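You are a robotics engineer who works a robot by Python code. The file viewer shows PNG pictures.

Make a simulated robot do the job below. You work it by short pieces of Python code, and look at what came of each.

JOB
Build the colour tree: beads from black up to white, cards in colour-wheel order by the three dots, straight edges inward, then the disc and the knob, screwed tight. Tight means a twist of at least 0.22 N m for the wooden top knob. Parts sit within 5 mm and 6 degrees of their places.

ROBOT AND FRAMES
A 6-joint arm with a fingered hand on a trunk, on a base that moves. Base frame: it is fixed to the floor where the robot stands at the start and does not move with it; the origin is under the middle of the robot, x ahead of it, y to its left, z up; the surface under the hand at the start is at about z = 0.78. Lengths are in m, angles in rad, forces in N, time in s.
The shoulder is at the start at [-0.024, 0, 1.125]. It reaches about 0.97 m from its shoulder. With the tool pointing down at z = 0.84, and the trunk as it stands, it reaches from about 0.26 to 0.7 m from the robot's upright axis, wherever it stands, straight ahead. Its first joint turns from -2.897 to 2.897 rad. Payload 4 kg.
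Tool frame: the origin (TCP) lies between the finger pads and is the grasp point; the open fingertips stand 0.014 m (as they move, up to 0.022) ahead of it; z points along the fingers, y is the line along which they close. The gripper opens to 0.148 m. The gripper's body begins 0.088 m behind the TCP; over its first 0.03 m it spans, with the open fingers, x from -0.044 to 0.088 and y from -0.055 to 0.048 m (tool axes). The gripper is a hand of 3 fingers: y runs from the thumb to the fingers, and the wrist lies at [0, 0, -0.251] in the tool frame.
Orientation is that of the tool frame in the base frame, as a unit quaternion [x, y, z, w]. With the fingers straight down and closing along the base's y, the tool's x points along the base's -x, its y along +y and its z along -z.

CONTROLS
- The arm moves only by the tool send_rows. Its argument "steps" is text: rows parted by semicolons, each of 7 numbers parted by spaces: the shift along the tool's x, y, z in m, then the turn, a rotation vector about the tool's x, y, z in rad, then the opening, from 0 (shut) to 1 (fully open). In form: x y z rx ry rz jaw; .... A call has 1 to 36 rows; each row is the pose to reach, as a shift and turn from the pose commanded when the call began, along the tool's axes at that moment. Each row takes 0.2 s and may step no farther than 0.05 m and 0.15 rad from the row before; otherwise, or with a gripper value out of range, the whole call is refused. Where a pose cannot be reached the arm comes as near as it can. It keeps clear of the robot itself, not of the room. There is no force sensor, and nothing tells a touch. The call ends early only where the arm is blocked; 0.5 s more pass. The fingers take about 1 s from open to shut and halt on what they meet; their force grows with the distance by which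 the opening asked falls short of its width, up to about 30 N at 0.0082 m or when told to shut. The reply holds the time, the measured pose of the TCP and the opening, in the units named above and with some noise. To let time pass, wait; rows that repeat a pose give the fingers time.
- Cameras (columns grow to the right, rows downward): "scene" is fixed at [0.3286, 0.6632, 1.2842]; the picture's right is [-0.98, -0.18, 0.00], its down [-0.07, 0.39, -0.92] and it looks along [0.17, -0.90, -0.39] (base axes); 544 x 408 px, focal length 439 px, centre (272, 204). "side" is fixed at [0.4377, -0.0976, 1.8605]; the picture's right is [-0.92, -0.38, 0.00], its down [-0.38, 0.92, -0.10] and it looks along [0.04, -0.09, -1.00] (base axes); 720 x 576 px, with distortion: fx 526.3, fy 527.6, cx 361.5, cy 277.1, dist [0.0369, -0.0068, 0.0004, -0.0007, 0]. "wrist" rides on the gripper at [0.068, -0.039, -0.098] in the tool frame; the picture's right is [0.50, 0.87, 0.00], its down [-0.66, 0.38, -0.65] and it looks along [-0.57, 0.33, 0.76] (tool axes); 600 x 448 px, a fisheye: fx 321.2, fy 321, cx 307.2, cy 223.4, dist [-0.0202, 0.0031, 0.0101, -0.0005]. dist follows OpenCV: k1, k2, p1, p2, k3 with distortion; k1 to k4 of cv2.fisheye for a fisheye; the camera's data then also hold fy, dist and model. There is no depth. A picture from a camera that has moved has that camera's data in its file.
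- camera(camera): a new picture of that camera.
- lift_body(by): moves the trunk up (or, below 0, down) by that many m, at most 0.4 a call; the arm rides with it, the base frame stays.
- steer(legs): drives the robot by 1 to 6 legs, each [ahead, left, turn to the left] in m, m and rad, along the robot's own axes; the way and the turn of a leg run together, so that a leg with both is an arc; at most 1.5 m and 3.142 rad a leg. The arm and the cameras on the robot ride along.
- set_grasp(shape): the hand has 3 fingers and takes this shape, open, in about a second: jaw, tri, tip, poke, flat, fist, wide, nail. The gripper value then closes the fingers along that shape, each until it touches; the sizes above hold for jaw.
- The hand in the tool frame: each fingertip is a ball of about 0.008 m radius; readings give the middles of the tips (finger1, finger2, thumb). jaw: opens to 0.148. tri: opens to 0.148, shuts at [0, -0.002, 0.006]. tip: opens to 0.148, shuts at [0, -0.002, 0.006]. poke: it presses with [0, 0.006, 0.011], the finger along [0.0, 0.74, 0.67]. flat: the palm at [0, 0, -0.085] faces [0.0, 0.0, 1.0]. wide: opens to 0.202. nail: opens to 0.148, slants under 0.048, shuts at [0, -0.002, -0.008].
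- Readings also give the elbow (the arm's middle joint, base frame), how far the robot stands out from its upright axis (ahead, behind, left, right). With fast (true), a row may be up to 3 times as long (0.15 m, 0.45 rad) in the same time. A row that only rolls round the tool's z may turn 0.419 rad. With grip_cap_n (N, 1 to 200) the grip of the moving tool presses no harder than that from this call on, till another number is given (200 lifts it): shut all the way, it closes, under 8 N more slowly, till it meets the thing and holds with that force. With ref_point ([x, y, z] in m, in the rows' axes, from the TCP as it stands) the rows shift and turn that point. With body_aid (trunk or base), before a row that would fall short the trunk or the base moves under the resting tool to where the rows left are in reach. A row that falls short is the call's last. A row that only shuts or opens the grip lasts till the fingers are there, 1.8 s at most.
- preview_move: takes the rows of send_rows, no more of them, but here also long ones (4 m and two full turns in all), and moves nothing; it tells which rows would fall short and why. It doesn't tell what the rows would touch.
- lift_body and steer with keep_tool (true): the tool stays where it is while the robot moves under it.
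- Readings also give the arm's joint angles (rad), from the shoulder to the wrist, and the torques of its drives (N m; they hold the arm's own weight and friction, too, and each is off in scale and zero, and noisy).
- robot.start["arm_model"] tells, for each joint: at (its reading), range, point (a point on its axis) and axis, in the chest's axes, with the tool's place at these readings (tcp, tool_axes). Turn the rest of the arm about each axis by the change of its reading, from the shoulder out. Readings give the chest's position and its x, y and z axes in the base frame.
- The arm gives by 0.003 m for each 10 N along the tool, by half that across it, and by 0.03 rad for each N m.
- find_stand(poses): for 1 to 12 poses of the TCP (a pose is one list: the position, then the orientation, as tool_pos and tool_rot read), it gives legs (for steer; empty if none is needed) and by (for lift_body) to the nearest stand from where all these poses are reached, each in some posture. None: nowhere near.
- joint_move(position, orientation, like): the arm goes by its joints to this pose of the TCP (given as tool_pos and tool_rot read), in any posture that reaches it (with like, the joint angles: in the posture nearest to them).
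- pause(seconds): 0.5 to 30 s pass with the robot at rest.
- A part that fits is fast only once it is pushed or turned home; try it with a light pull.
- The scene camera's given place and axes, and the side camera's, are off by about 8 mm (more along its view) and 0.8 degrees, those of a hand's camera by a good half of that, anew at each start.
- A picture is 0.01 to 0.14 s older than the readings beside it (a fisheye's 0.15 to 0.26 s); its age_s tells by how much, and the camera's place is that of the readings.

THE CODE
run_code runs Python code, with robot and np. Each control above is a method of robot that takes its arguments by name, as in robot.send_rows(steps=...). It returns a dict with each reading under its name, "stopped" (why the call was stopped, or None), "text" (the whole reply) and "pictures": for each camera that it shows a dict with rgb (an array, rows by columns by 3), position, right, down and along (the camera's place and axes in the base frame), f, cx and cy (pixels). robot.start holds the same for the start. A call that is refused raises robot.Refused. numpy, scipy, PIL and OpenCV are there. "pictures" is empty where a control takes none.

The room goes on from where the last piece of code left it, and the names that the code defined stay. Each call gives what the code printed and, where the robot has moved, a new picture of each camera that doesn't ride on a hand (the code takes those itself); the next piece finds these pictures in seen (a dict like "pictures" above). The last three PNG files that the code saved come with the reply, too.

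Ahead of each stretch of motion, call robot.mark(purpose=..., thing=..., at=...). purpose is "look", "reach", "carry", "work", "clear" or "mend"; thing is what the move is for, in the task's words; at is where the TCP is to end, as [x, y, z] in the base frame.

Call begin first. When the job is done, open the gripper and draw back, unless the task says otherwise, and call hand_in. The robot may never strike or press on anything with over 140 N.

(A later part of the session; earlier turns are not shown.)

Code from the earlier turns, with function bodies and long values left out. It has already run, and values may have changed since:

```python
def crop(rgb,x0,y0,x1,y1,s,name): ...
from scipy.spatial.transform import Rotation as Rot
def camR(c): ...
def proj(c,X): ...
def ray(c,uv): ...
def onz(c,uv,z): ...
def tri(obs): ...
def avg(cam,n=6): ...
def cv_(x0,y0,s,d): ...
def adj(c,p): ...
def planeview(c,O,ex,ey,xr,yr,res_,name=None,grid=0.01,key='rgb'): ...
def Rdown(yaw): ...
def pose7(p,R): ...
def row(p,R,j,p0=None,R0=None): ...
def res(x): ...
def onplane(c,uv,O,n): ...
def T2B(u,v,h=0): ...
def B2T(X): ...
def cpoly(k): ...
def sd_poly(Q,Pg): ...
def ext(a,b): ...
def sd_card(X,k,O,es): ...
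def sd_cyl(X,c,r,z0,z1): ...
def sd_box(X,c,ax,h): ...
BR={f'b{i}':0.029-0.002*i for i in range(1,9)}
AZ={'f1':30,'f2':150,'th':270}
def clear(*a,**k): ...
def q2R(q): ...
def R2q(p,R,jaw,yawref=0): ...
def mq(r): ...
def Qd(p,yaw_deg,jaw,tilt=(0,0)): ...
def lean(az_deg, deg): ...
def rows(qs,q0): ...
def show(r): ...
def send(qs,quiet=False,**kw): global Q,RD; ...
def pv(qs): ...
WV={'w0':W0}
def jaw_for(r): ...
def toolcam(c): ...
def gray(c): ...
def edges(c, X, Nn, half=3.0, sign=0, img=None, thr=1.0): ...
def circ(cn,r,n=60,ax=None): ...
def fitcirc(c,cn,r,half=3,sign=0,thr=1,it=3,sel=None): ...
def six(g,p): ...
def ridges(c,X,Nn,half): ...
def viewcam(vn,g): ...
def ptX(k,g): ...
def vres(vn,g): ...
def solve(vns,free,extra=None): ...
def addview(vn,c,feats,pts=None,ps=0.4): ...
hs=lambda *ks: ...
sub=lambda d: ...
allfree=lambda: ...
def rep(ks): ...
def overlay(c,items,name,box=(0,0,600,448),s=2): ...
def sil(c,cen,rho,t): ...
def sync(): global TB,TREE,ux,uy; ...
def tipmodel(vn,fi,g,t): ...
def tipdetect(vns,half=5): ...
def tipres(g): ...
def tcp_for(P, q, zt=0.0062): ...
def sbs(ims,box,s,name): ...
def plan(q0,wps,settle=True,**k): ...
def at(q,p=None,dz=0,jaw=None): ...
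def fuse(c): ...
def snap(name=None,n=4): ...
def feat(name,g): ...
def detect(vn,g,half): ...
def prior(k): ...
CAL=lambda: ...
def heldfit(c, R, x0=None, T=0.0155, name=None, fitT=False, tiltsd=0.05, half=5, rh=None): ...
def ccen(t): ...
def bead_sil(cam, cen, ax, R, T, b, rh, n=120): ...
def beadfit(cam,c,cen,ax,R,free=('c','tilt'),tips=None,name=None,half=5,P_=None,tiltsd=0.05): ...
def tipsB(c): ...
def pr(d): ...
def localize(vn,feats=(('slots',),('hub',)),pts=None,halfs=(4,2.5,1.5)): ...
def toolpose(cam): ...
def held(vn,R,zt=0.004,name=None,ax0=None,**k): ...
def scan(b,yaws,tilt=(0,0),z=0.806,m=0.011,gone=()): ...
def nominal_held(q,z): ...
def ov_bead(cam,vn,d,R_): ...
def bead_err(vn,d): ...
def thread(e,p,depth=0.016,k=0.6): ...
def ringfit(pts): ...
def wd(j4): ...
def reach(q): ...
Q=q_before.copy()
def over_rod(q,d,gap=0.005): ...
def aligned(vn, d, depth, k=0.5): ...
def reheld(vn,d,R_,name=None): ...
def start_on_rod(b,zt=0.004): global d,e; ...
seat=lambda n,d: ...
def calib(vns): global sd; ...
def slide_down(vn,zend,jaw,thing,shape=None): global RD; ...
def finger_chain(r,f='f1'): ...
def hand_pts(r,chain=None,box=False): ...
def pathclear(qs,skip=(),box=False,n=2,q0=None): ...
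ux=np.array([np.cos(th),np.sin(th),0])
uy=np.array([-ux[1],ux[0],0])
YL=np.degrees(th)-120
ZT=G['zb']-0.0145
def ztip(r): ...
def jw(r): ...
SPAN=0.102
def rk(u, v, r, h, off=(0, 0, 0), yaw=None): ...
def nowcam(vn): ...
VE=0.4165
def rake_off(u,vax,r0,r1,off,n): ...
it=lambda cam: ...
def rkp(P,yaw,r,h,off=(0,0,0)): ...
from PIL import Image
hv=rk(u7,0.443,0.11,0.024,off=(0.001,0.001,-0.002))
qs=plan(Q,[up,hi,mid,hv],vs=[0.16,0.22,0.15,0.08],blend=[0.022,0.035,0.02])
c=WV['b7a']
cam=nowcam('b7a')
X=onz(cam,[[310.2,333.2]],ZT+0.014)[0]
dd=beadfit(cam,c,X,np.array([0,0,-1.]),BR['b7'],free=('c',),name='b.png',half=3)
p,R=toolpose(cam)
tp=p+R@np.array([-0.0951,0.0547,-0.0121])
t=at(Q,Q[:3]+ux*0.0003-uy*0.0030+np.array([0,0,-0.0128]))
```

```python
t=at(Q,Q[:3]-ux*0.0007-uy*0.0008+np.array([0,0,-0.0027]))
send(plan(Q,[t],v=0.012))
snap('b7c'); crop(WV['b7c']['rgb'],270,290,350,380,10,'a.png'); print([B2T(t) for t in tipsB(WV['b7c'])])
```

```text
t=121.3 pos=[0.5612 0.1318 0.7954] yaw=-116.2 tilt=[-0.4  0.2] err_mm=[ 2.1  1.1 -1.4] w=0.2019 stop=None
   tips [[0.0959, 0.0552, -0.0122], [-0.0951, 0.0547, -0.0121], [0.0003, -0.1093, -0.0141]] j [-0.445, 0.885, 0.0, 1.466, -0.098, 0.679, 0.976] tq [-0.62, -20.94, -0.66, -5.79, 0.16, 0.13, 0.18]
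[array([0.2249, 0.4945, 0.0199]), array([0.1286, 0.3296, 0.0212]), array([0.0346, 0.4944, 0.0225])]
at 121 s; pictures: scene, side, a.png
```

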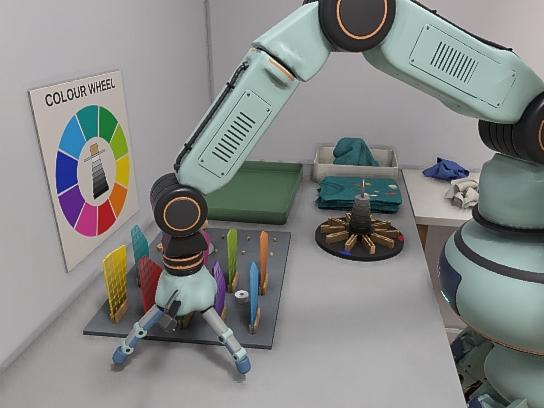

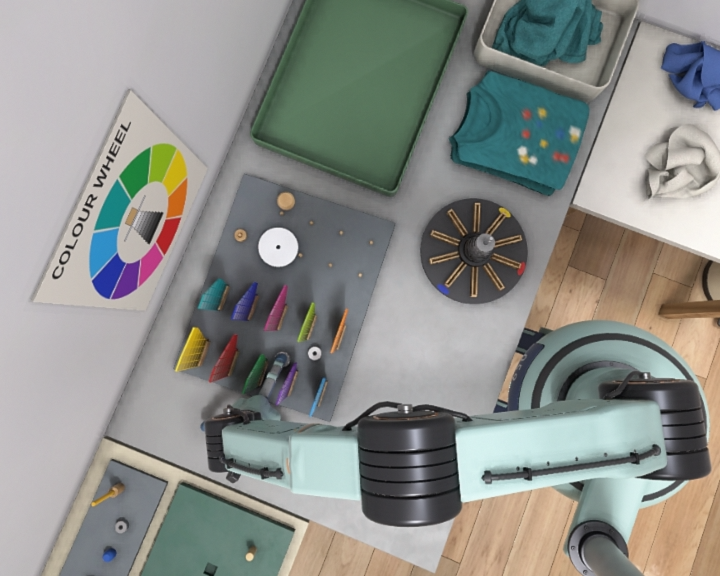

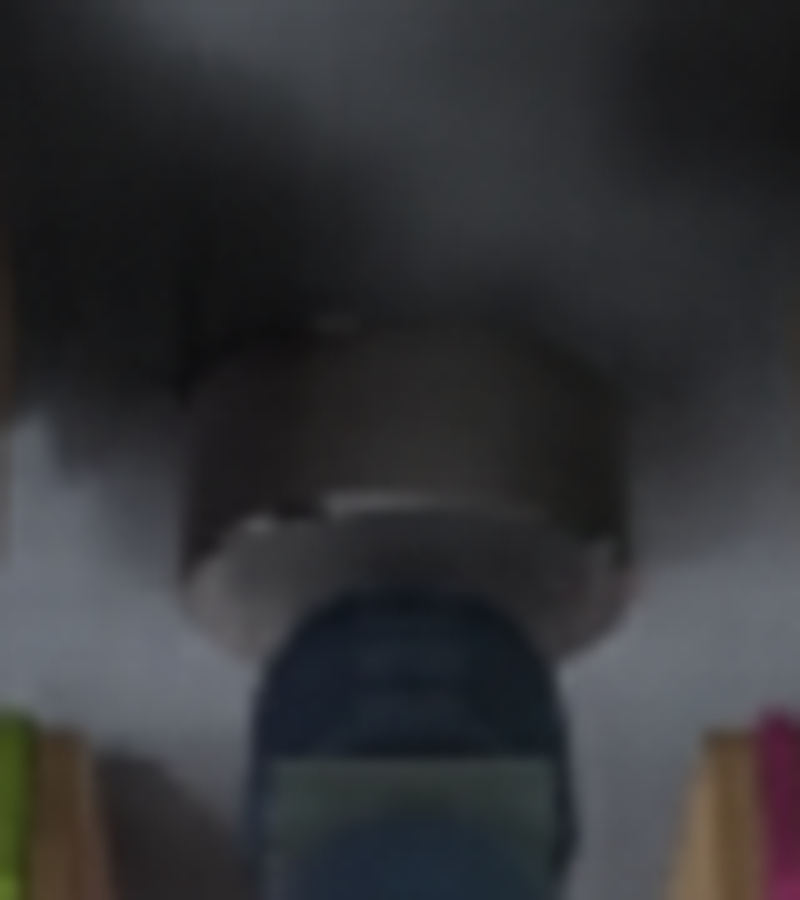

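```python
robot.mark(purpose='work',thing='seventh bead, drawn out from between the cards',at=(Q[:3]+uy*0.049).round(3).tolist())
t=at(Q,Q[:3]+uy*0.049+np.array([0,0,0.0002]))
send(plan(Q,[t],v=0.05))
snap('b7d'); Image.fromarray(WV['b7d']['rgb']).resize((1200,896)).save('b.png'); print([B2T(t) for t in tipsB(WV['b7d'])])
```

```text
t=122.9 pos=[0.5576 0.1798 0.7954] yaw=-116.4 tilt=[-0.4  0.2] err_mm=[ 1.8  0.2 -1.6] w=0.202 stop=None
   tips [[0.0959, 0.0552, -0.0122], [-0.0955, 0.0549, -0.012], [0.0003, -0.1093, -0.0141]] j [-0.517, 0.93, 0.0, 1.372, -0.103, 0.733, 1.049] tq [-1.21, -22.91, -1.38, -6.16, 0.31, -0.05, 0.11]
[array([0.2247, 0.5424, 0.0199]), array([0.1279, 0.3772, 0.0211]), array([0.0344, 0.5428, 0.0225])]
at 123 s; pictures: scene, side, b.png
```

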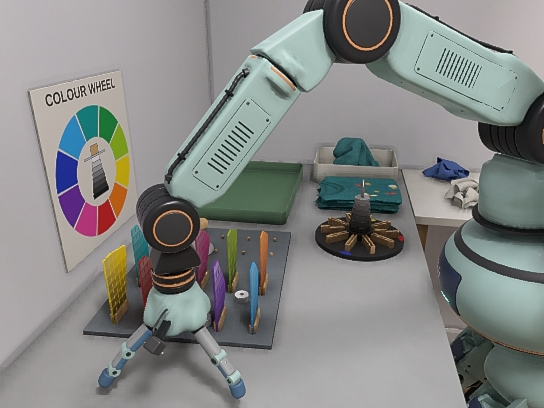

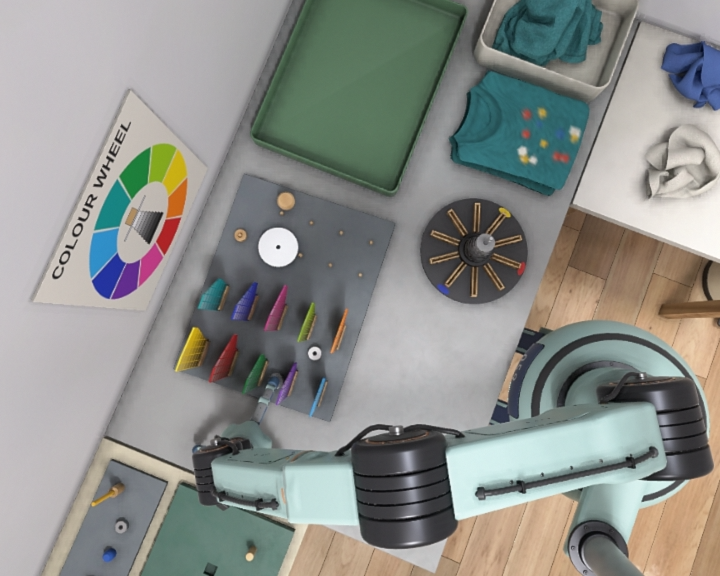

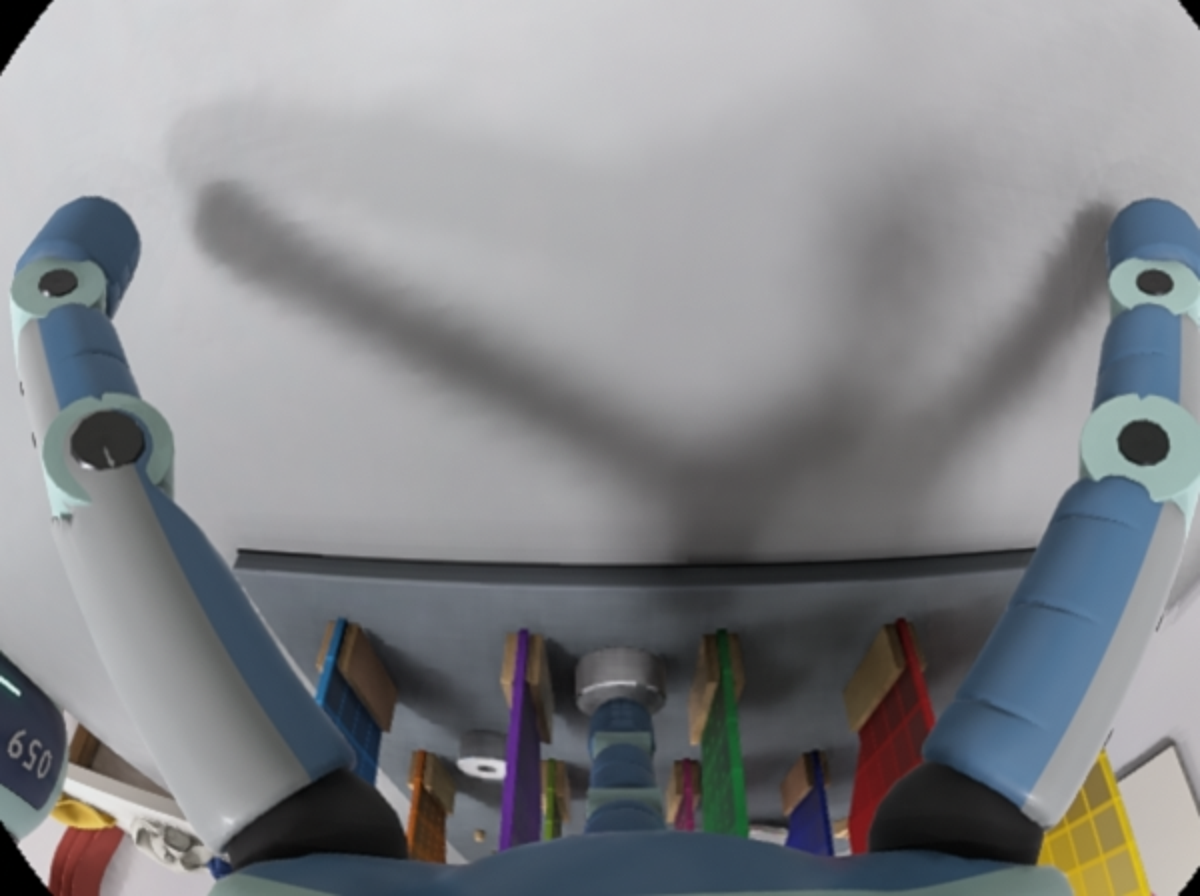

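```python
off=np.array([0.0015,0.001,-0.0015]); u7=0.128
a1=at(Q,dz=0.008)
a2=rk(u7,0.4535,0.11,0.0,off); a2[2]=a1[2]
a3=rk(u7,0.4515,0.11,0.001,off)
qs1=plan(Q,[a1,a2,a3],vs=[0.05,0.08,0.05],blend=[0.004,0.004],settle=False)
rs=np.linspace(0.11,0.080,7)[1:]; vs_=np.linspace(0.4515,0.463,7)[1:]
qs2=np.array([rk(u7,v,r,0.0012,off) for v,r in zip(vs_,rs)])
qs=np.vstack([qs1,qs2]); print(len(qs),pathclear(qs,skip=['b7']))
print([(B2T(q[:3]).round(4),round(q[6],2)) for q in qs])
send(qs)
snap('b7e'); Image.fromarray(WV['b7e']['rgb']).resize((1200,896)).save('b.png'); print([B2T(t) for t in tipsB(WV['b7e'])])
```

```text
11 [(12.2, 'h_purple', 'f2'), (15.5, 'purple', 'palm')]
[(array([0.1268, 0.4856, 0.0175]), np.float64(1.0)), (array([0.1266, 0.4707, 0.018 ]), np.float64(1.0)), (array([0.1265, 0.4556, 0.0179]), np.float64(1.0)), (array([0.1264, 0.4515, 0.0092]), np.float64(1.0)), (array([0.1264, 0.4506, 0.0018]), np.float64(1.0)), (array([0.1264, 0.4525, 0.0066]), np.float64(0.95)), (array([0.1264, 0.4544, 0.0106]), np.float64(0.9)), (array([0.1264, 0.4564, 0.0142]), np.float64(0.85)), (array([0.1264, 0.4583, 0.0173]), np.float64(0.8)), (array([0.1264, 0.4602, 0.0201]), np.float64(0.75)), (array([0.1264, 0.4621, 0.0203]), np.float64(0.71))]
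t=125.6 pos=[0.5583 0.1556 0.8057] yaw=-116.2 tilt=[-0.1  0.2] err_mm=[ 1.2  1.1 -1.6] w=0.1485 stop=None
   tips [[0.0684, 0.0383, 0.0065], [-0.0696, 0.0404, 0.0066], [0.0008, -0.0817, 0.0046]] j [-0.48, 0.885, 0.0, 1.433, -0.096, 0.712, 1.007] tq [-1.12, -22.37, -0.62, -6.11, 0.2, -0.03, -0.01]
[array([0.1951, 0.503 , 0.0119]), array([0.1277, 0.3826, 0.0122]), array([0.0574, 0.5048, 0.0143])]
at 126 s; pictures: scene, side, b.png
```

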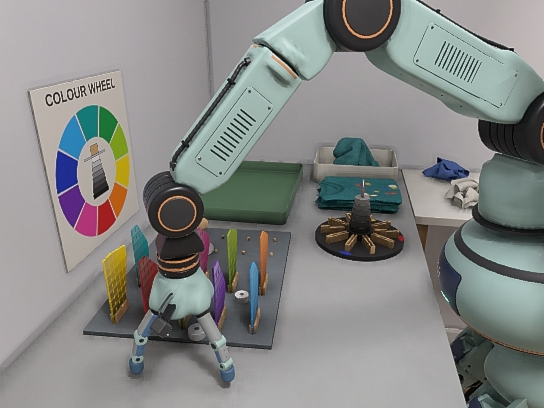

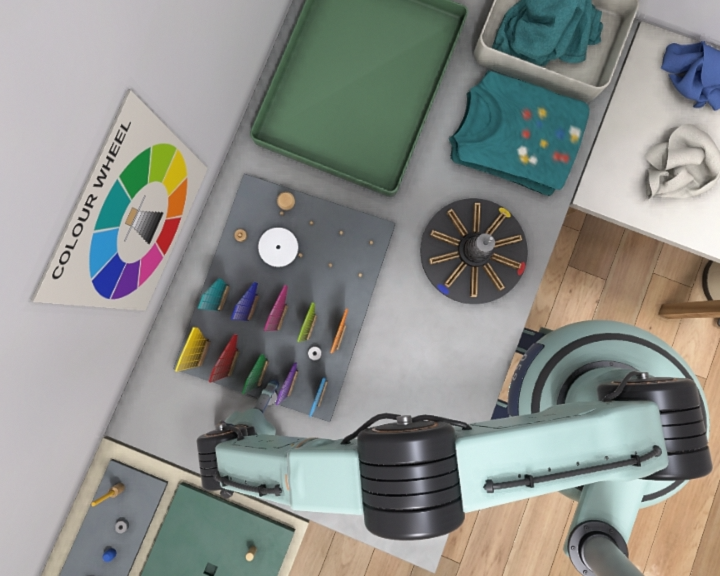

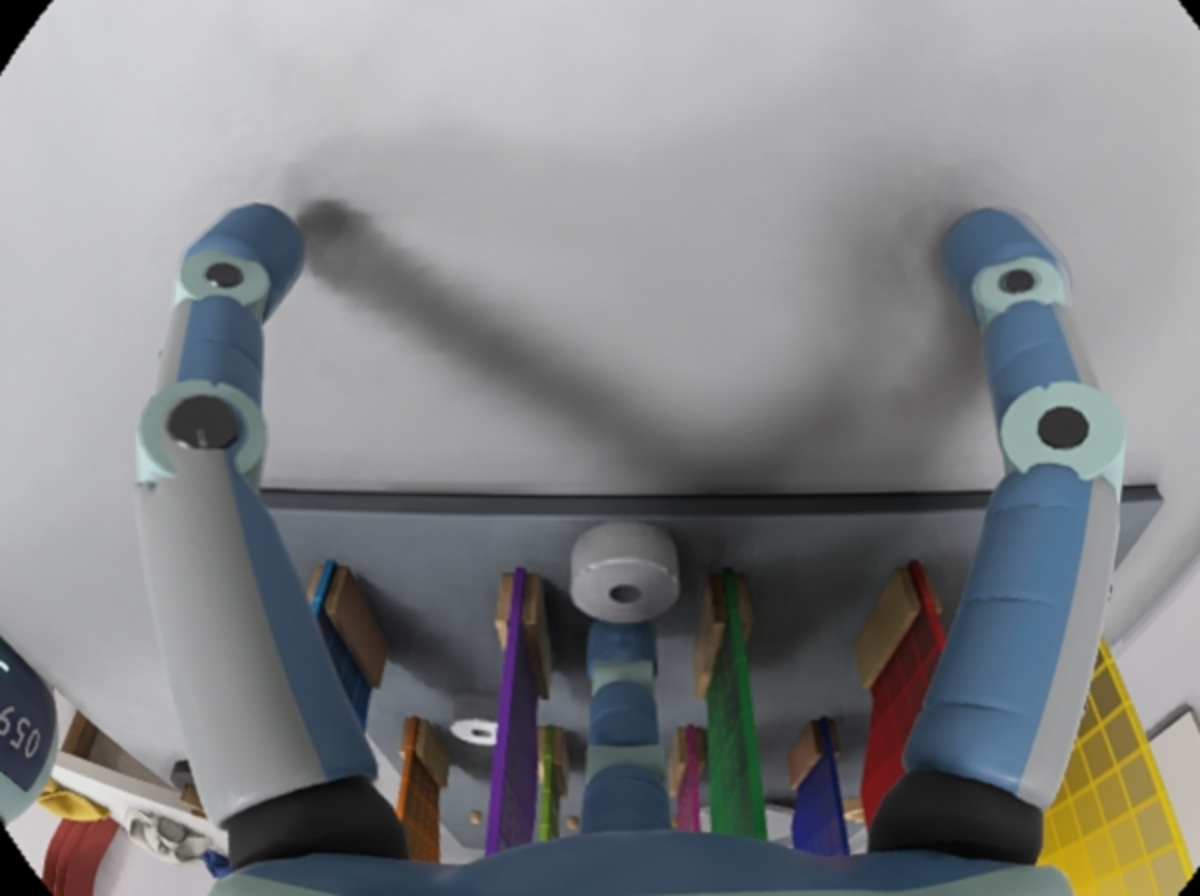

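```python
c=WV['b7e']; X=onz(nowcam('b7e'),[[312.2,296.5]],ZT+0.0145)[0]; print(B2T(X))
off=np.array([0.0012,0.001,-0.0016]); u7=0.1288
def rake_off2(u,vax,r0,r1,off,n):
    out=[]
    for r in np.linspace(r0,r1,n+1)[1:]:
        h=np.interp(vax-r-VE,[0.002,0.012],[0.0015,-0.0055]); out.append(rk(u,vax,r,h,off))
    return np.array(out)
qs=rake_off2(u7,0.463,0.080,0.032,off,11); qs=np.vstack([qs,qs[-1]])
print(pathclear(qs,skip=['b7']))
send(qs)
snap('b7f'); Image.fromarray(WV['b7f']['rgb']).resize((1200,896)).save('b.png'); print([B2T(t) for t in tipsB(WV['b7f'])])
```

```text
[0.1285 0.4001 0.0154]
[(12.5, 'h_purple', 'f2'), (16.0, 'h_green', 'f2'), (19.0, 'purple', 'f2'), (22.6, 'green', 'f2')]
t=130.4 pos=[0.5598 0.1554 0.7997] yaw=-116.2 tilt=[-0.1  0.2] err_mm=[ 1.6  0.8 -1. ] w=0.0462 stop=None
   tips [[0.027, 0.0151, 0.0055], [-0.0251, 0.0138, 0.0049], [-0.0003, -0.0294, 0.0048]] j [-0.48, 0.899, 0.0, 1.424, -0.096, 0.709, 1.007] tq [-1.15, -23.27, -0.48, -5.5, 0.3, 0.1, 0.06]
[array([0.1558, 0.4786, 0.0071]), array([0.1285, 0.4342, 0.0078]), array([0.1036, 0.4773, 0.008 ])]
at 131 s; pictures: scene, side, b.png
```

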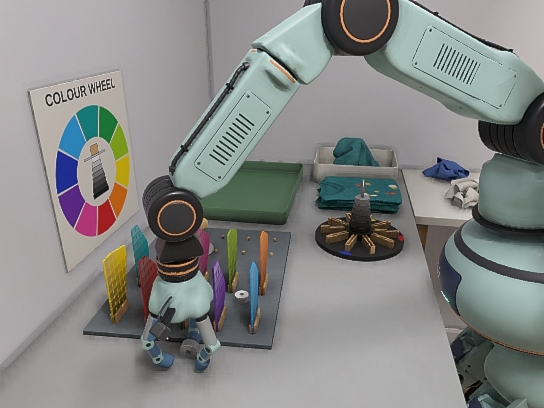

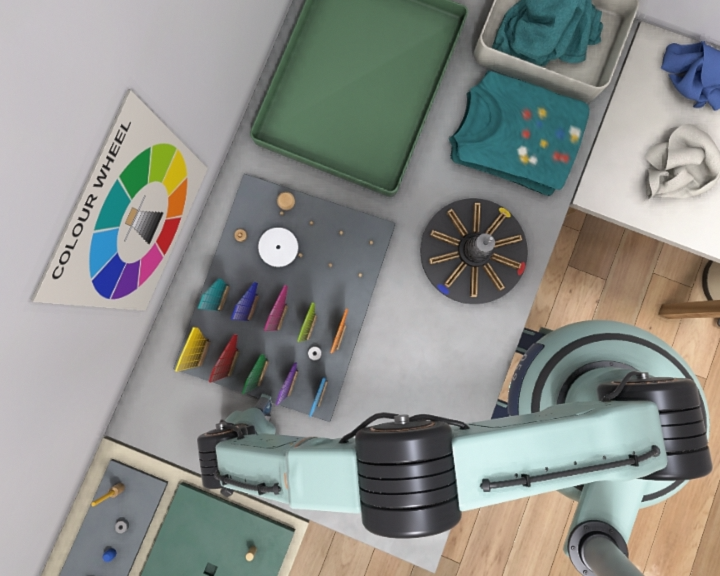

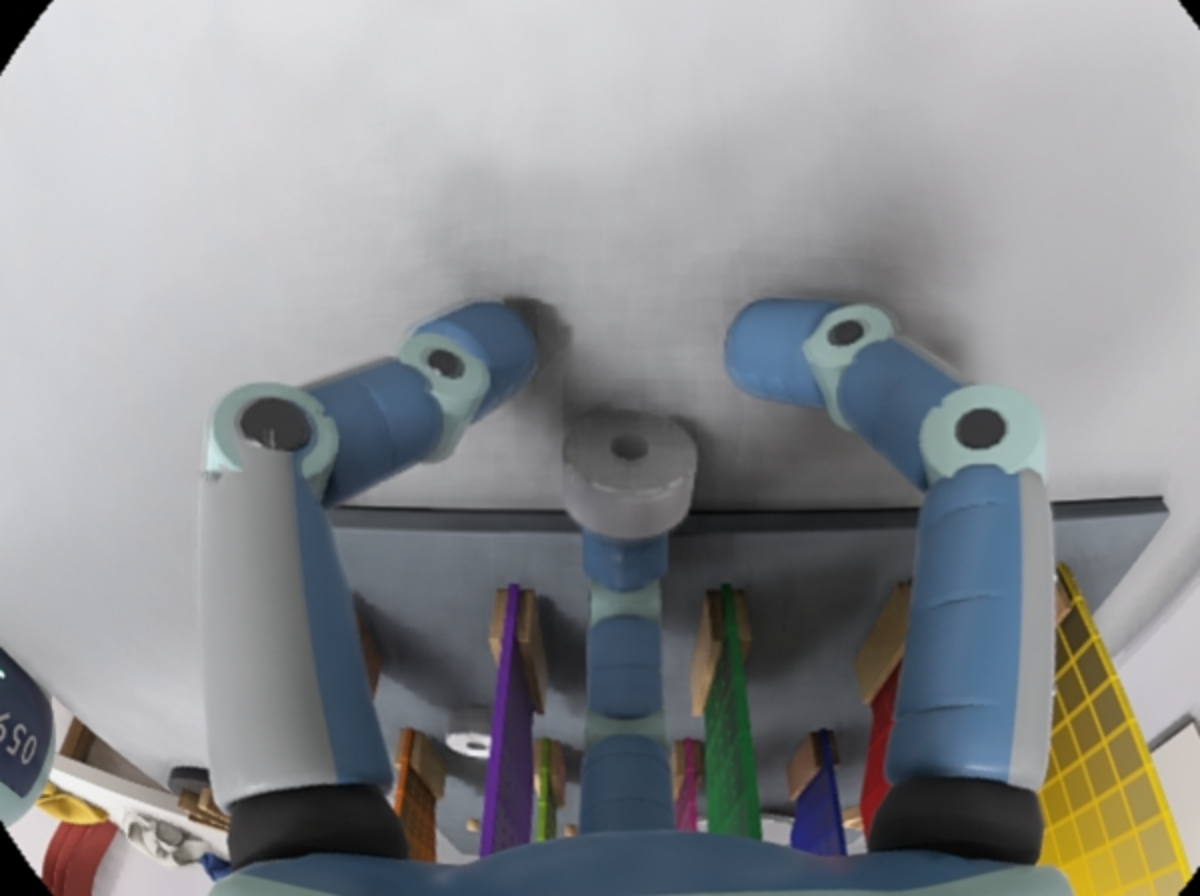

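```python
snap('b7g'); c=WV['b7g']; cam=nowcam('b7g')
X=onz(cam,[[314.5,223.5]],0.795)[0]; print(B2T(X))
dd=beadfit(cam,c,X,-uy,BR['b7'],name='a.png',half=4,tiltsd=0.3); pr(dd); print(B2T(dd['c']),dd['ax']@ux,dd['ax']@uy)
Sn=avg('scene'); crop(Sn['rgb'],150,320,230,380,12,'b.png')
print('tray edge',[B2T(onz(cam,[p],ZT)[0]) for p in ([200,264.5],[400,266.5])],[B2T(onz(cam,[p],0.780)[0]) for p in ([200,254.5],[400,255])])
```

```text
[0.1304 0.4526 0.008 ]
{'c': array([561.56, 146.67, 796.21]), 'ax': array([  29.18, -997.6 ,   62.83]), 'T': np.float64(13.9), 'b': np.float64(0.5), 'rh': np.float64(4.22), 'R': np.float64(14.8), 'res': 0.51, 'n': 146}
[0.1303 0.454  0.0092] -0.038452494526247195 -0.9972829881839198
tray edge [array([0.0677, 0.416 , 0.0009]), array([0.1786, 0.4149, 0.0009])] [array([ 0.0657,  0.4157, -0.007 ]), array([ 0.18  ,  0.4157, -0.007 ])]
at 131 s; pictures: a.png, b.png
```

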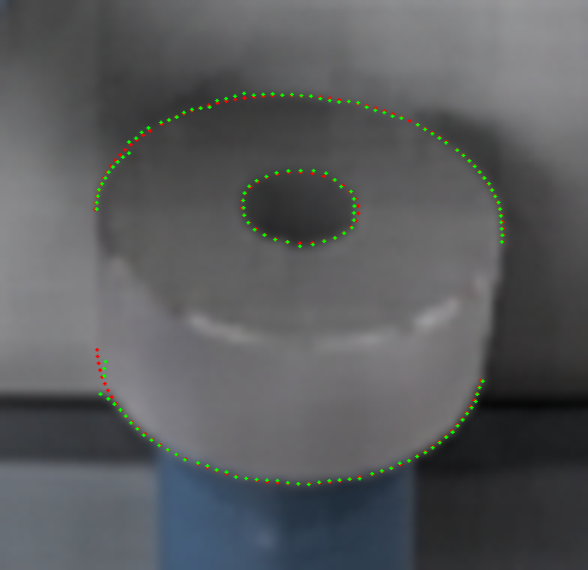

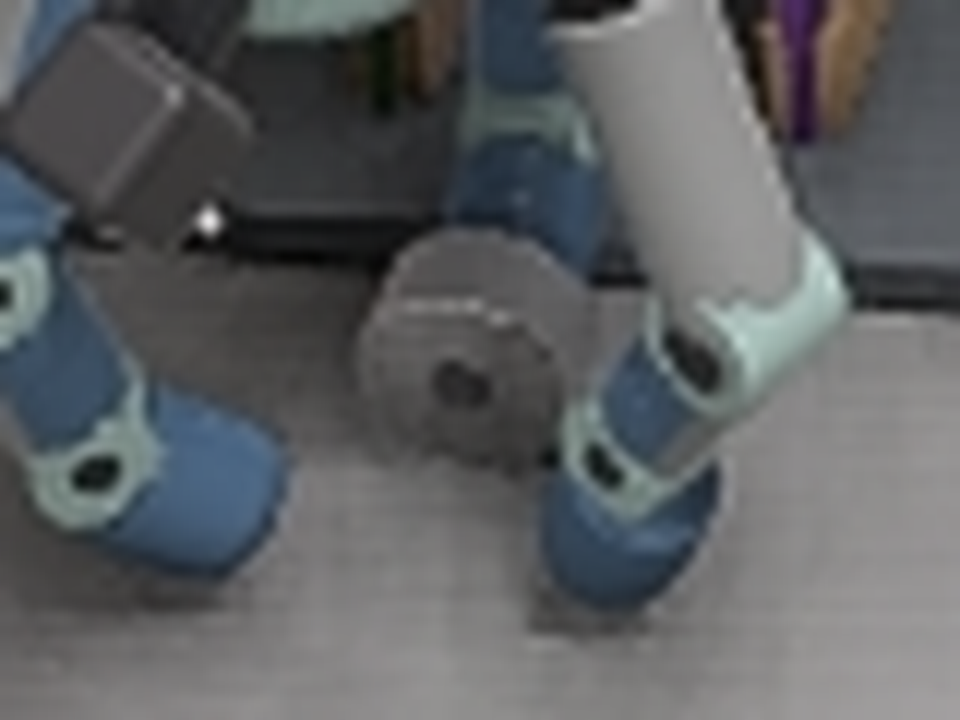

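```python
ZTB=0.780
def f2at(u,v,h,r,off=np.array([0.0012,0.001,-0.0014]),yaw=None):  # f2's ball centre at tray (u,v), h above the table
    p=T2B(u,v+r); p[2]=ZTB+h+min(ztip(r),0.0055); return Qd(p-off,YL,jw(r))
u7=0.130
w=[f2at(u7,0.428,0.017,0.036),f2at(u7,0.428,0.047,0.042),f2at(u7,0.472,0.047,0.05),f2at(u7,0.472,0.0245,0.05),f2at(u7,0.462,0.0245,0.05),f2at(u7,0.447,0.029,0.05)]
qs=plan(Q,w,vs=[0.04,0.08,0.1,0.07,0.035,0.03],blend=[0.003,0.008,0.008,0.004,0.003])
print([(round((B2T(q[:3])[1]-0.008-0.102*q[6])*1000),round((q[2]-0.0069-ZTB)*1000)) for q in qs],pathclear(qs,skip=['b7']))
robot.mark(purpose='mend',thing='seventh bead, standing on its rim',at=qs[-1][:3].round(3).tolist())
send(qs)
snap('b7h'); Image.fromarray(WV['b7h']['rgb']).resize((1200,896)).save('b.png'); print([B2T(t) for t in tipsB(WV['b7h'])])
```

```text
[(427, 21), (427, 36), (433, 47), (449, 47), (465, 47), (471, 36), (469, 25), (462, 25), (456, 26), (451, 28), (446, 29), (446, 29)] [(21.1, 'purple', 'f2'), (22.3, 'green', 'f2')]
t=133.3 pos=[0.5585 0.1892 0.8157] yaw=-116.2 tilt=[-0.1  0.2] err_mm=[ 1.4  0.6 -0.2] w=0.0831 stop=None
   tips [[0.0433, 0.0253, 0.0055], [-0.043, 0.0234, 0.0052], [-0.0001, -0.0501, 0.0056]] j [-0.531, 0.908, 0.0, 1.356, -0.098, 0.77, 1.054] tq [-1.59, -22.86, -0.63, -6.92, 0.13, 0.12, 0.13]
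[array([0.1738, 0.5214, 0.023 ]), array([0.1288, 0.4477, 0.0236]), array([0.0868, 0.5217, 0.0232])]
at 133 s; pictures: scene, side, b.png
```

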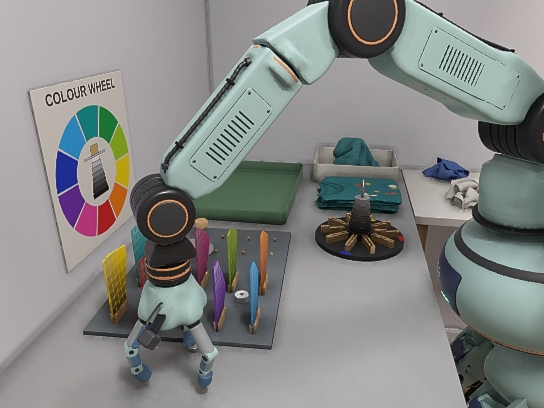

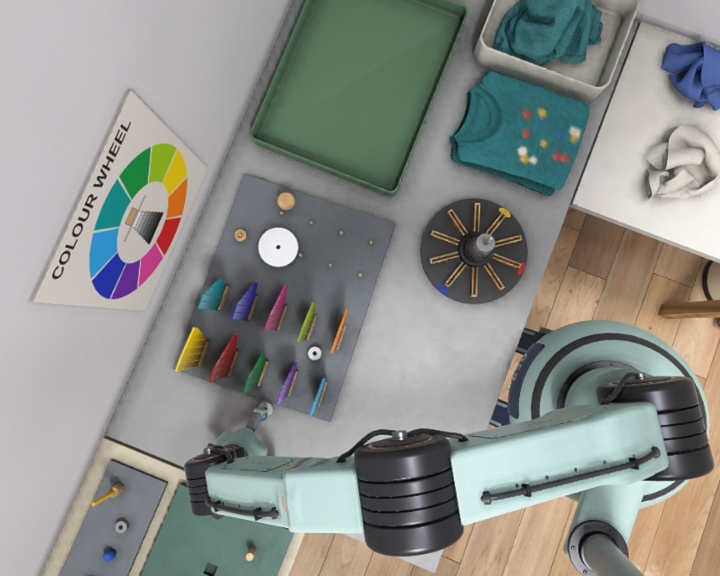

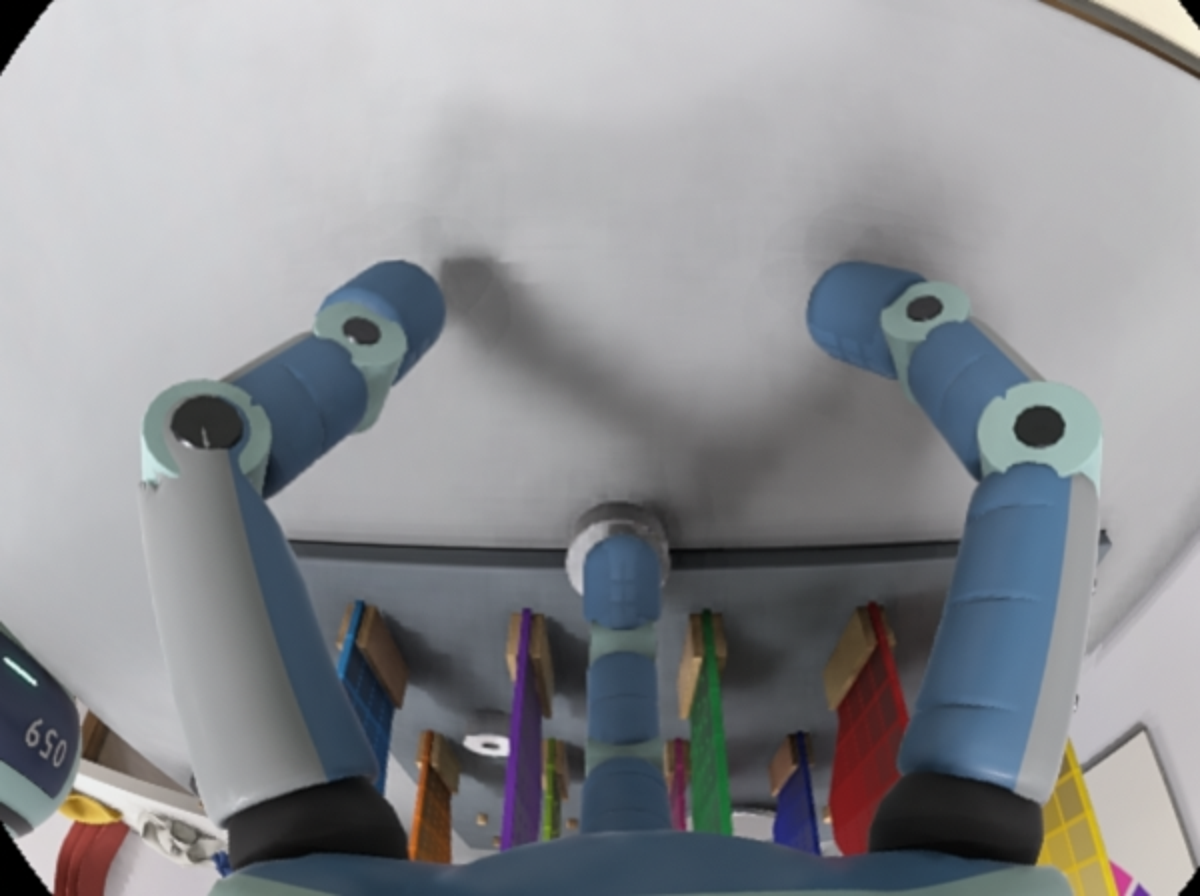

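```python
c=WV['b7h']; cam=nowcam('b7h'); th_=np.radians(18)
nrm=uy*np.sin(th_)+np.array([0,0,np.cos(th_)]); cen=T2B(0.128,0.428); cen[2]=ZTB+0.0113; top=cen+nrm*0.007
dd=beadfit(cam,c,top,-nrm,BR['b7'],name='a.png',half=4,tiltsd=0.03,tips=tipsB(c)[1:2]); pr(dd); print(B2T(dd['c']),dd['ax']@ux,dd['ax']@uy)
for L_ in (10,12,14,16,18):
    q=Qd([0,0,0],YL,jw(0.029),lean(93.9,L_)); P_=cen+nrm*0.003; q[:3]=tcp_for(P_,q,0.005); R=q2R(q)
    for r in (0.029,0.021):
        tips=np.array([q[:3]+R@[r*np.cos(a),r*np.sin(a),0.005] for a in np.radians([AZ['f2'],AZ['f1']])])
        print(L_,r,clear(q[:3],R,r,skip=['b7'],n=2),[(B2T(t)[1].round(4),(t[2]-ZTB).round(4)) for t in tips],reach(q).round(3))
```

```text
{'c': array([562.  , 126.25, 802.13]), 'ax': array([  -2.59, -348.27, -937.39]), 'T': np.float64(13.9), 'b': np.float64(0.5), 'rh': np.float64(4.22), 'R': np.float64(14.8), 'res': 0.53, 'n': 96}
[0.1294 0.4336 0.0151] -0.02616703511978395 -0.3472936817570035
10 0.029 [(11.7, 'purple', 'palm'), (12.5, 'green', 'palm')] [(np.float64(0.4004), np.float64(0.0192)), (np.float64(0.4432), np.float64(0.0116))] 0.597
10 0.021 [(11.7, 'purple', 'palm'), (12.5, 'green', 'palm')] [(np.float64(0.4082), np.float64(0.0178)), (np.float64(0.4393), np.float64(0.0123))] 0.597
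12 0.029 [(14.2, 'h_purple', 'f2'), (14.7, 'purple', 'palm')] [(np.float64(0.4006), np.float64(0.0202)), (np.float64(0.4431), np.float64(0.0111))] 0.601
12 0.021 [(14.7, 'purple', 'palm'), (15.5, 'green', 'palm')] [(np.float64(0.4084), np.float64(0.0185)), (np.float64(0.4392), np.float64(0.012))] 0.601
14 0.029 [(14.4, 'h_purple', 'f2'), (16.2, 'h_green', 'f2')] [(np.float64(0.4008), np.float64(0.0212)), (np.float64(0.443), np.float64(0.0106))] 0.605
14 0.021 [(16.0, 'h_purple', 'f2'), (17.7, 'h_green', 'f2')] [(np.float64(0.4086), np.float64(0.0192)), (np.float64(0.4391), np.float64(0.0116))] 0.605
16 0.029 [(14.7, 'h_purple', 'f2'), (16.4, 'h_green', 'f2')] [(np.float64(0.4011), np.float64(0.0221)), (np.float64(0.4429), np.float64(0.0102))] 0.61
16 0.021 [(16.4, 'h_purple', 'f2'), (18.1, 'h_green', 'f2')] [(np.float64(0.4087), np.float64(0.0199)), (np.float64(0.439), np.float64(0.0113))] 0.61
18 0.029 [(14.9, 'h_purple', 'f2'), (16.6, 'h_green', 'f2')] [(np.float64(0.4013), np.float64(0.0231)), (np.float64(0.4427), np.float64(0.0097))] 0.614
18 0.021 [(16.8, 'h_purple', 'f2'), (18.5, 'h_green', 'f2')] [(np.float64(0.409), np.float64(0.0206)), (np.float64(0.4389), np.float64(0.0109))] 0.614
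at 133 s; pictures: a.png
```

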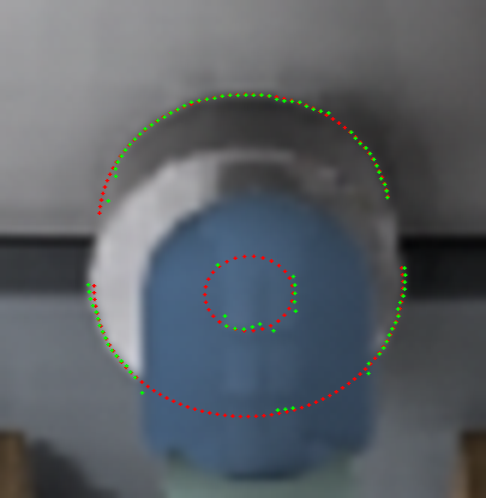

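```python
off=np.array([0.0013,0.001,-0.001])
g=Qd([0,0,0],YL,jw(0.031),lean(93.9,14)); cen=T2B(0.129,0.4285); cen[2]=ZTB+0.0113
g[:3]=tcp_for(cen+nrm*0.0022,g,0.005)-off; ax_=q2R(g)[:,2]
hv=at(g,g[:3]-ax_*0.017)
w1=at(Q,Q[:3]+[0,0,0.008])
qs=plan(Q,[w1,hv],vs=[0.06,0.1],blend=0.007)
def tipsq(q): 
    r=0.008+SPAN*q[6]; return np.array([q[:3]+q2R(q)@[r*np.cos(np.radians(AZ[f])),r*np.sin(np.radians(AZ[f])),0.005] for f in('f1','f2','th')])
print([[(round(B2T(t)[1]*1000),round((t[2]-ZTB)*1000)) for t in tipsq(q)[:2]] for q in qs],pathclear(qs,skip=['b7']),pv(qs))
send(qs)
snap('b7i'); c=WV['b7i']; cam=nowcam('b7i')
dd=beadfit(cam,c,cen+nrm*0.007,-nrm,BR['b7'],name='a.png',half=5,tiltsd=0.05,tips=tipsB(c)); pr(dd); print(B2T(dd['c']),dd['ax']@ux,dd['ax']@uy)
Image.fromarray(c['rgb']).resize((1200,896)).save('b.png')
```

```text
[[(515, 38), (443, 39)], [(496, 34), (431, 40)], [(477, 31), (420, 40)], [(458, 28), (408, 39)], [(448, 27), (403, 38)], [(447, 27), (402, 38)]] [(17.9, 'purple', 'f2'), (18.1, 'h_purple', 'f2'), (20.9, 'green', 'f2')] every row is in reach
t=134.9 pos=[0.5624 0.127  0.8153] yaw=-116.4 tilt=[-14.1  -1. ] err_mm=[ 2.2  0.9 -0.4] w=0.0465 stop=None
   tips [[0.0245, 0.0133, 0.0048], [-0.0239, 0.0132, 0.0043], [0.0003, -0.0291, 0.0047]] j [-0.529, 0.916, 0.0, 1.365, -0.374, 0.894, 1.244] tq [-1.15, -22.53, -0.51, -6.41, 0.04, 0.28, 0.13]
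{'c': array([561.82, 126.09, 801.16]), 'ax': array([  29.27, -370.51, -928.37]), 'T': np.float64(13.9), 'b': np.float64(0.5), 'rh': np.float64(4.22), 'R': np.float64(14.8), 'res': 0.55, 'n': 144}
[0.1292 0.4334 0.0141] 0.004114454192723824 -0.3716429207089614
at 135 s; pictures: scene, side, a.png, b.png
```

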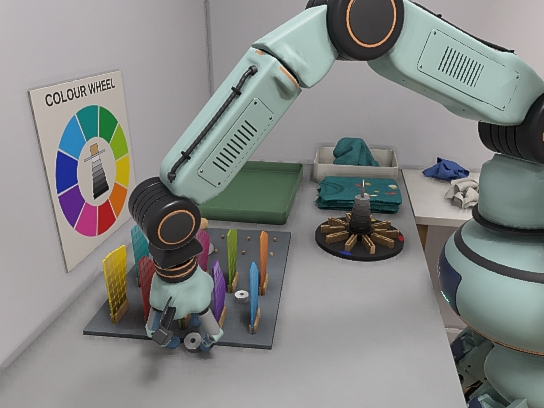

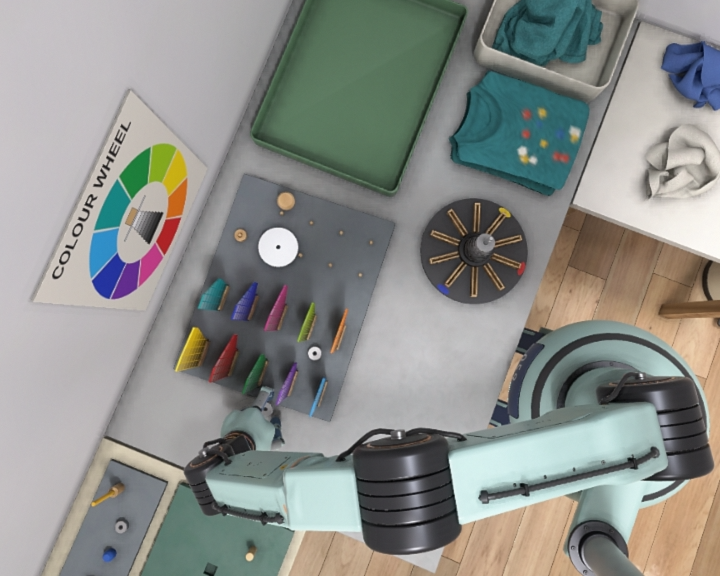

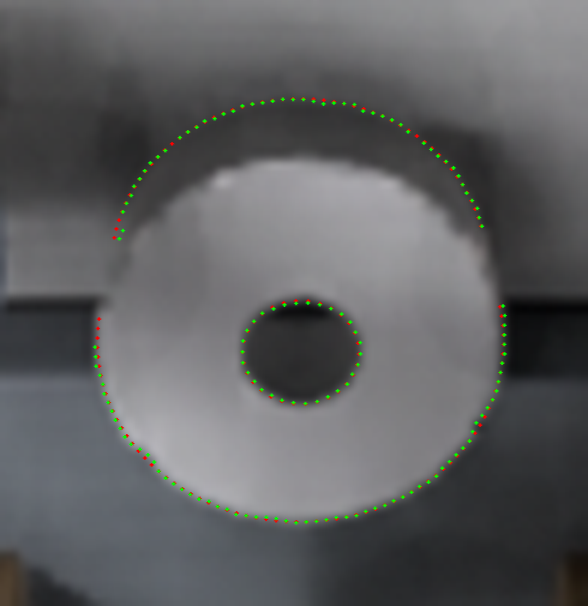

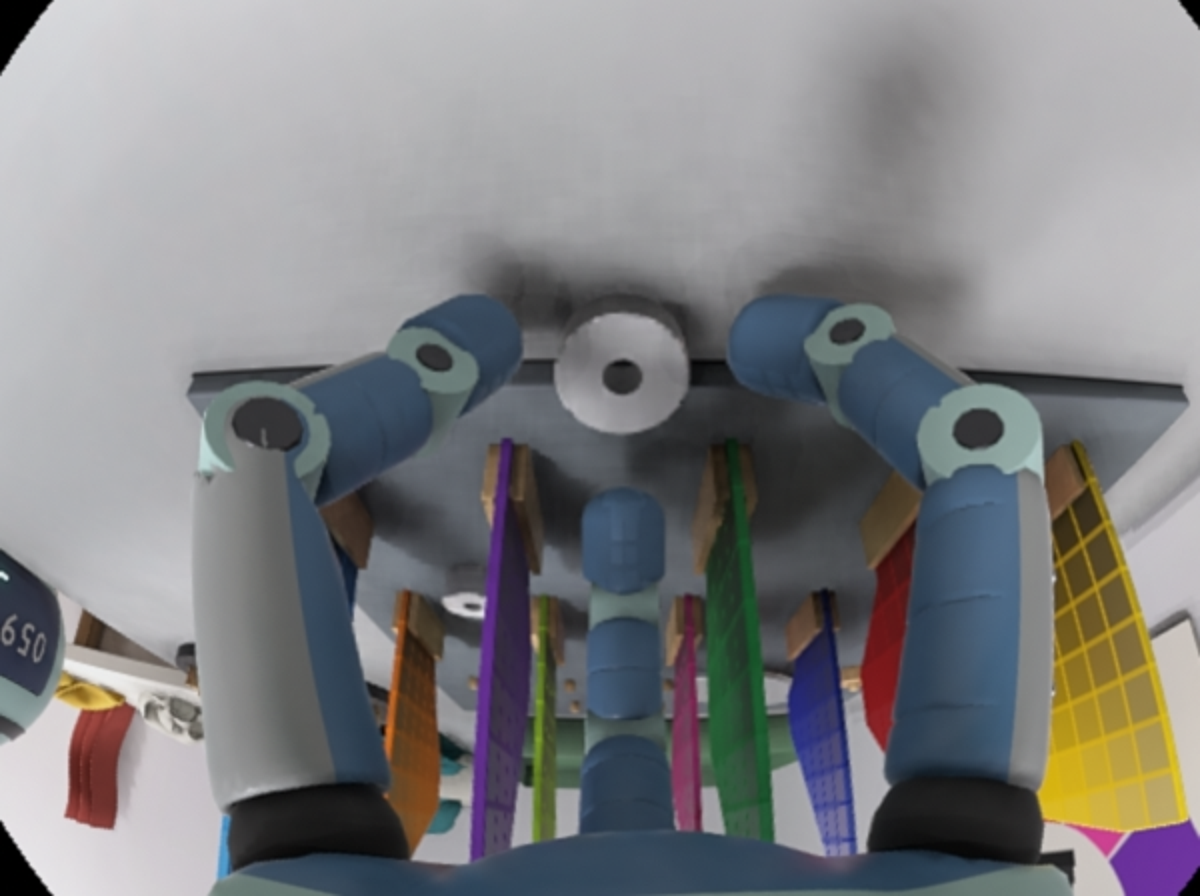

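```python
p,R=toolpose(cam); off=p-Q[:3]; print(off)
off=0.6*off+0.4*np.array([0.0015,0.001,-0.001])
cen=dd['c']+dd['ax']*0.007
g=Qd([0,0,0],YL,jw(0.028),lean(93.9,15)); Rg=q2R(g)
g[:3]=cen+[0,0,0.0008]-Rg@np.array([-0.0008,-0.0008,0.005])-off
print([(B2T(t+off).round(4),(t+off)[2].round(4)) for t in tipsq(g)])
send(plan(Q,[g],v=0.035))
send([at(Q,jaw=0.0235/0.202)],grip_cap_n=12)
snap('b7j'); c=WV['b7j']; d=held('b7j',BR['b7'],zt=-0.002,name='a.png',ax0=Rg.T@dd['ax'])
```

```text
[ 0.0021  0.001  -0.001 ]
[(array([0.1546, 0.4446, 0.0048]), np.float64(0.7918)), (array([0.1303, 0.4041, 0.0156]), np.float64(0.8026)), (array([0.1061, 0.4446, 0.0047]), np.float64(0.7918))]
t=136.2 pos=[0.5621 0.1243 0.7999] yaw=-116.4 tilt=[-15.   -1.2] err_mm=[ 1.   0.1 -1.3] w=0.0375 stop=None
   tips [[0.0241, 0.0133, 0.0062], [-0.0235, 0.0126, 0.0059], [0.001, -0.0276, 0.0062]] j [-0.531, 0.951, 0.0, 1.344, -0.393, 0.888, 1.264] tq [-0.25, -23.41, -1.13, -6.63, 0.04, 0.26, 0.04]
t=137.0 pos=[0.5625 0.1239 0.7999] yaw=-116.4 tilt=[-15.   -1.2] err_mm=[ 1.4 -0.3 -1.3] w=0.0271 stop=None
   tips [[0.0168, 0.0103, 0.0053], [-0.017, 0.0098, 0.0046], [0.0001, -0.0205, 0.0047]] j [-0.531, 0.951, 0.0, 1.344, -0.393, 0.888, 1.262] tq [-1.29, -23.09, -1.12, -5.93, 0.02, 0.23, 0.04]
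{'c': array([ 0.21, -0.33, -1.66]), 'ax': array([-124.16,   55.24,  990.72]), 'T': np.float64(13.9), 'b': np.float64(0.5), 'rh': np.float64(4.22), 'R': np.float64(14.8), 'res': 0.47, 'n': 80}
  tips centre (array([ 0.0001, -0.0005]), np.float64(0.019950909583466934))
at 137 s; pictures: scene, side, a.png
```

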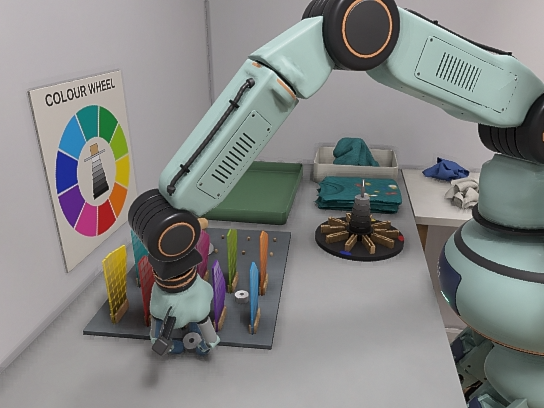

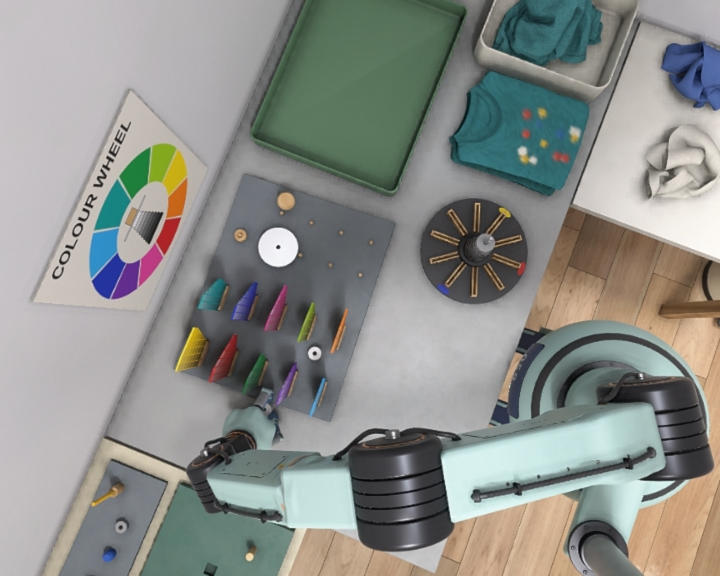

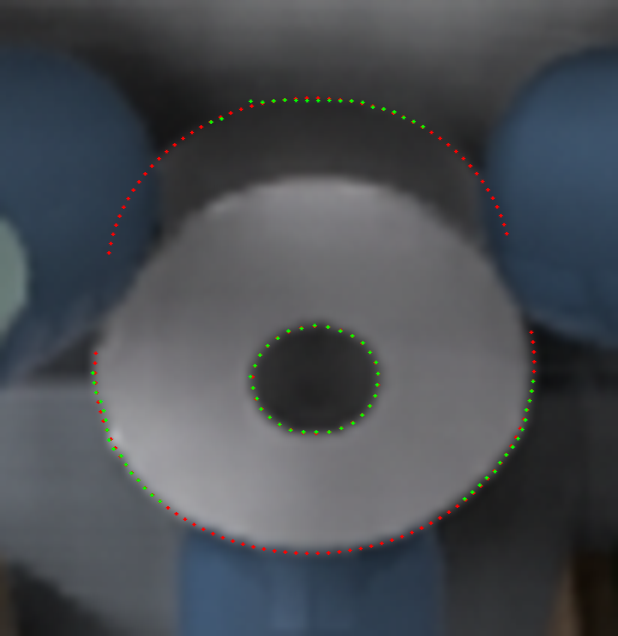

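```python
robot.mark(purpose='carry',thing='seventh bead',at=[0.293,-0.322,0.908])
q1=at(Q,Q[:3]+[0,0.003,0.012]); q2=at(Q,Q[:3]+[-0.004,0.012,0.03])
send(plan(Q,[q1,q2],v=0.08,blend=0.008))
snap('b7l'); d=reheld('b7l',d,BR['b7'],'a.png')
def level(q,d):
    R=q2R(q); ax=R@d['ax']; rv=np.cross(ax,[0,0,-1.]); s=np.linalg.norm(rv); dR=Rot.from_rotvec(rv/s*np.arcsin(s)).as_matrix()
    return R2q(q[:3],dR@R,q[6],q[3])
t=over_rod(level(Q,d),d); print(t,np.degrees(t[3:6]),reach(t))
```

```text
t=138.1 pos=[0.5589 0.1374 0.8295] yaw=-116.1 tilt=[-15.1  -0.7] err_mm=[ 1.8  1.2 -1.7] w=0.0271 stop=None
   tips [[0.0168, 0.0103, 0.0053], [-0.017, 0.0098, 0.0046], [0.0001, -0.0205, 0.0047]] j [-0.553, 0.904, 0.0, 1.342, -0.372, 0.946, 1.255] tq [-0.82, -23.13, -0.77, -6.63, 0.17, 0.34, 0.03]
{'c': array([ 0.43, -0.33, -2.21]), 'ax': array([-118.16,   42.15,  992.1 ]), 'T': np.float64(13.9), 'b': np.float64(0.5), 'rh': np.float64(4.22), 'R': np.float64(14.8), 'res': 0.65, 'n': 82}
[ 0.2922 -0.3239  0.9545 -2.0296  0.1249 -0.0146  0.1163] [-116.2894    7.1583   -0.8357] 0.35397418726774355
at 138 s; pictures: scene, side, a.png
```

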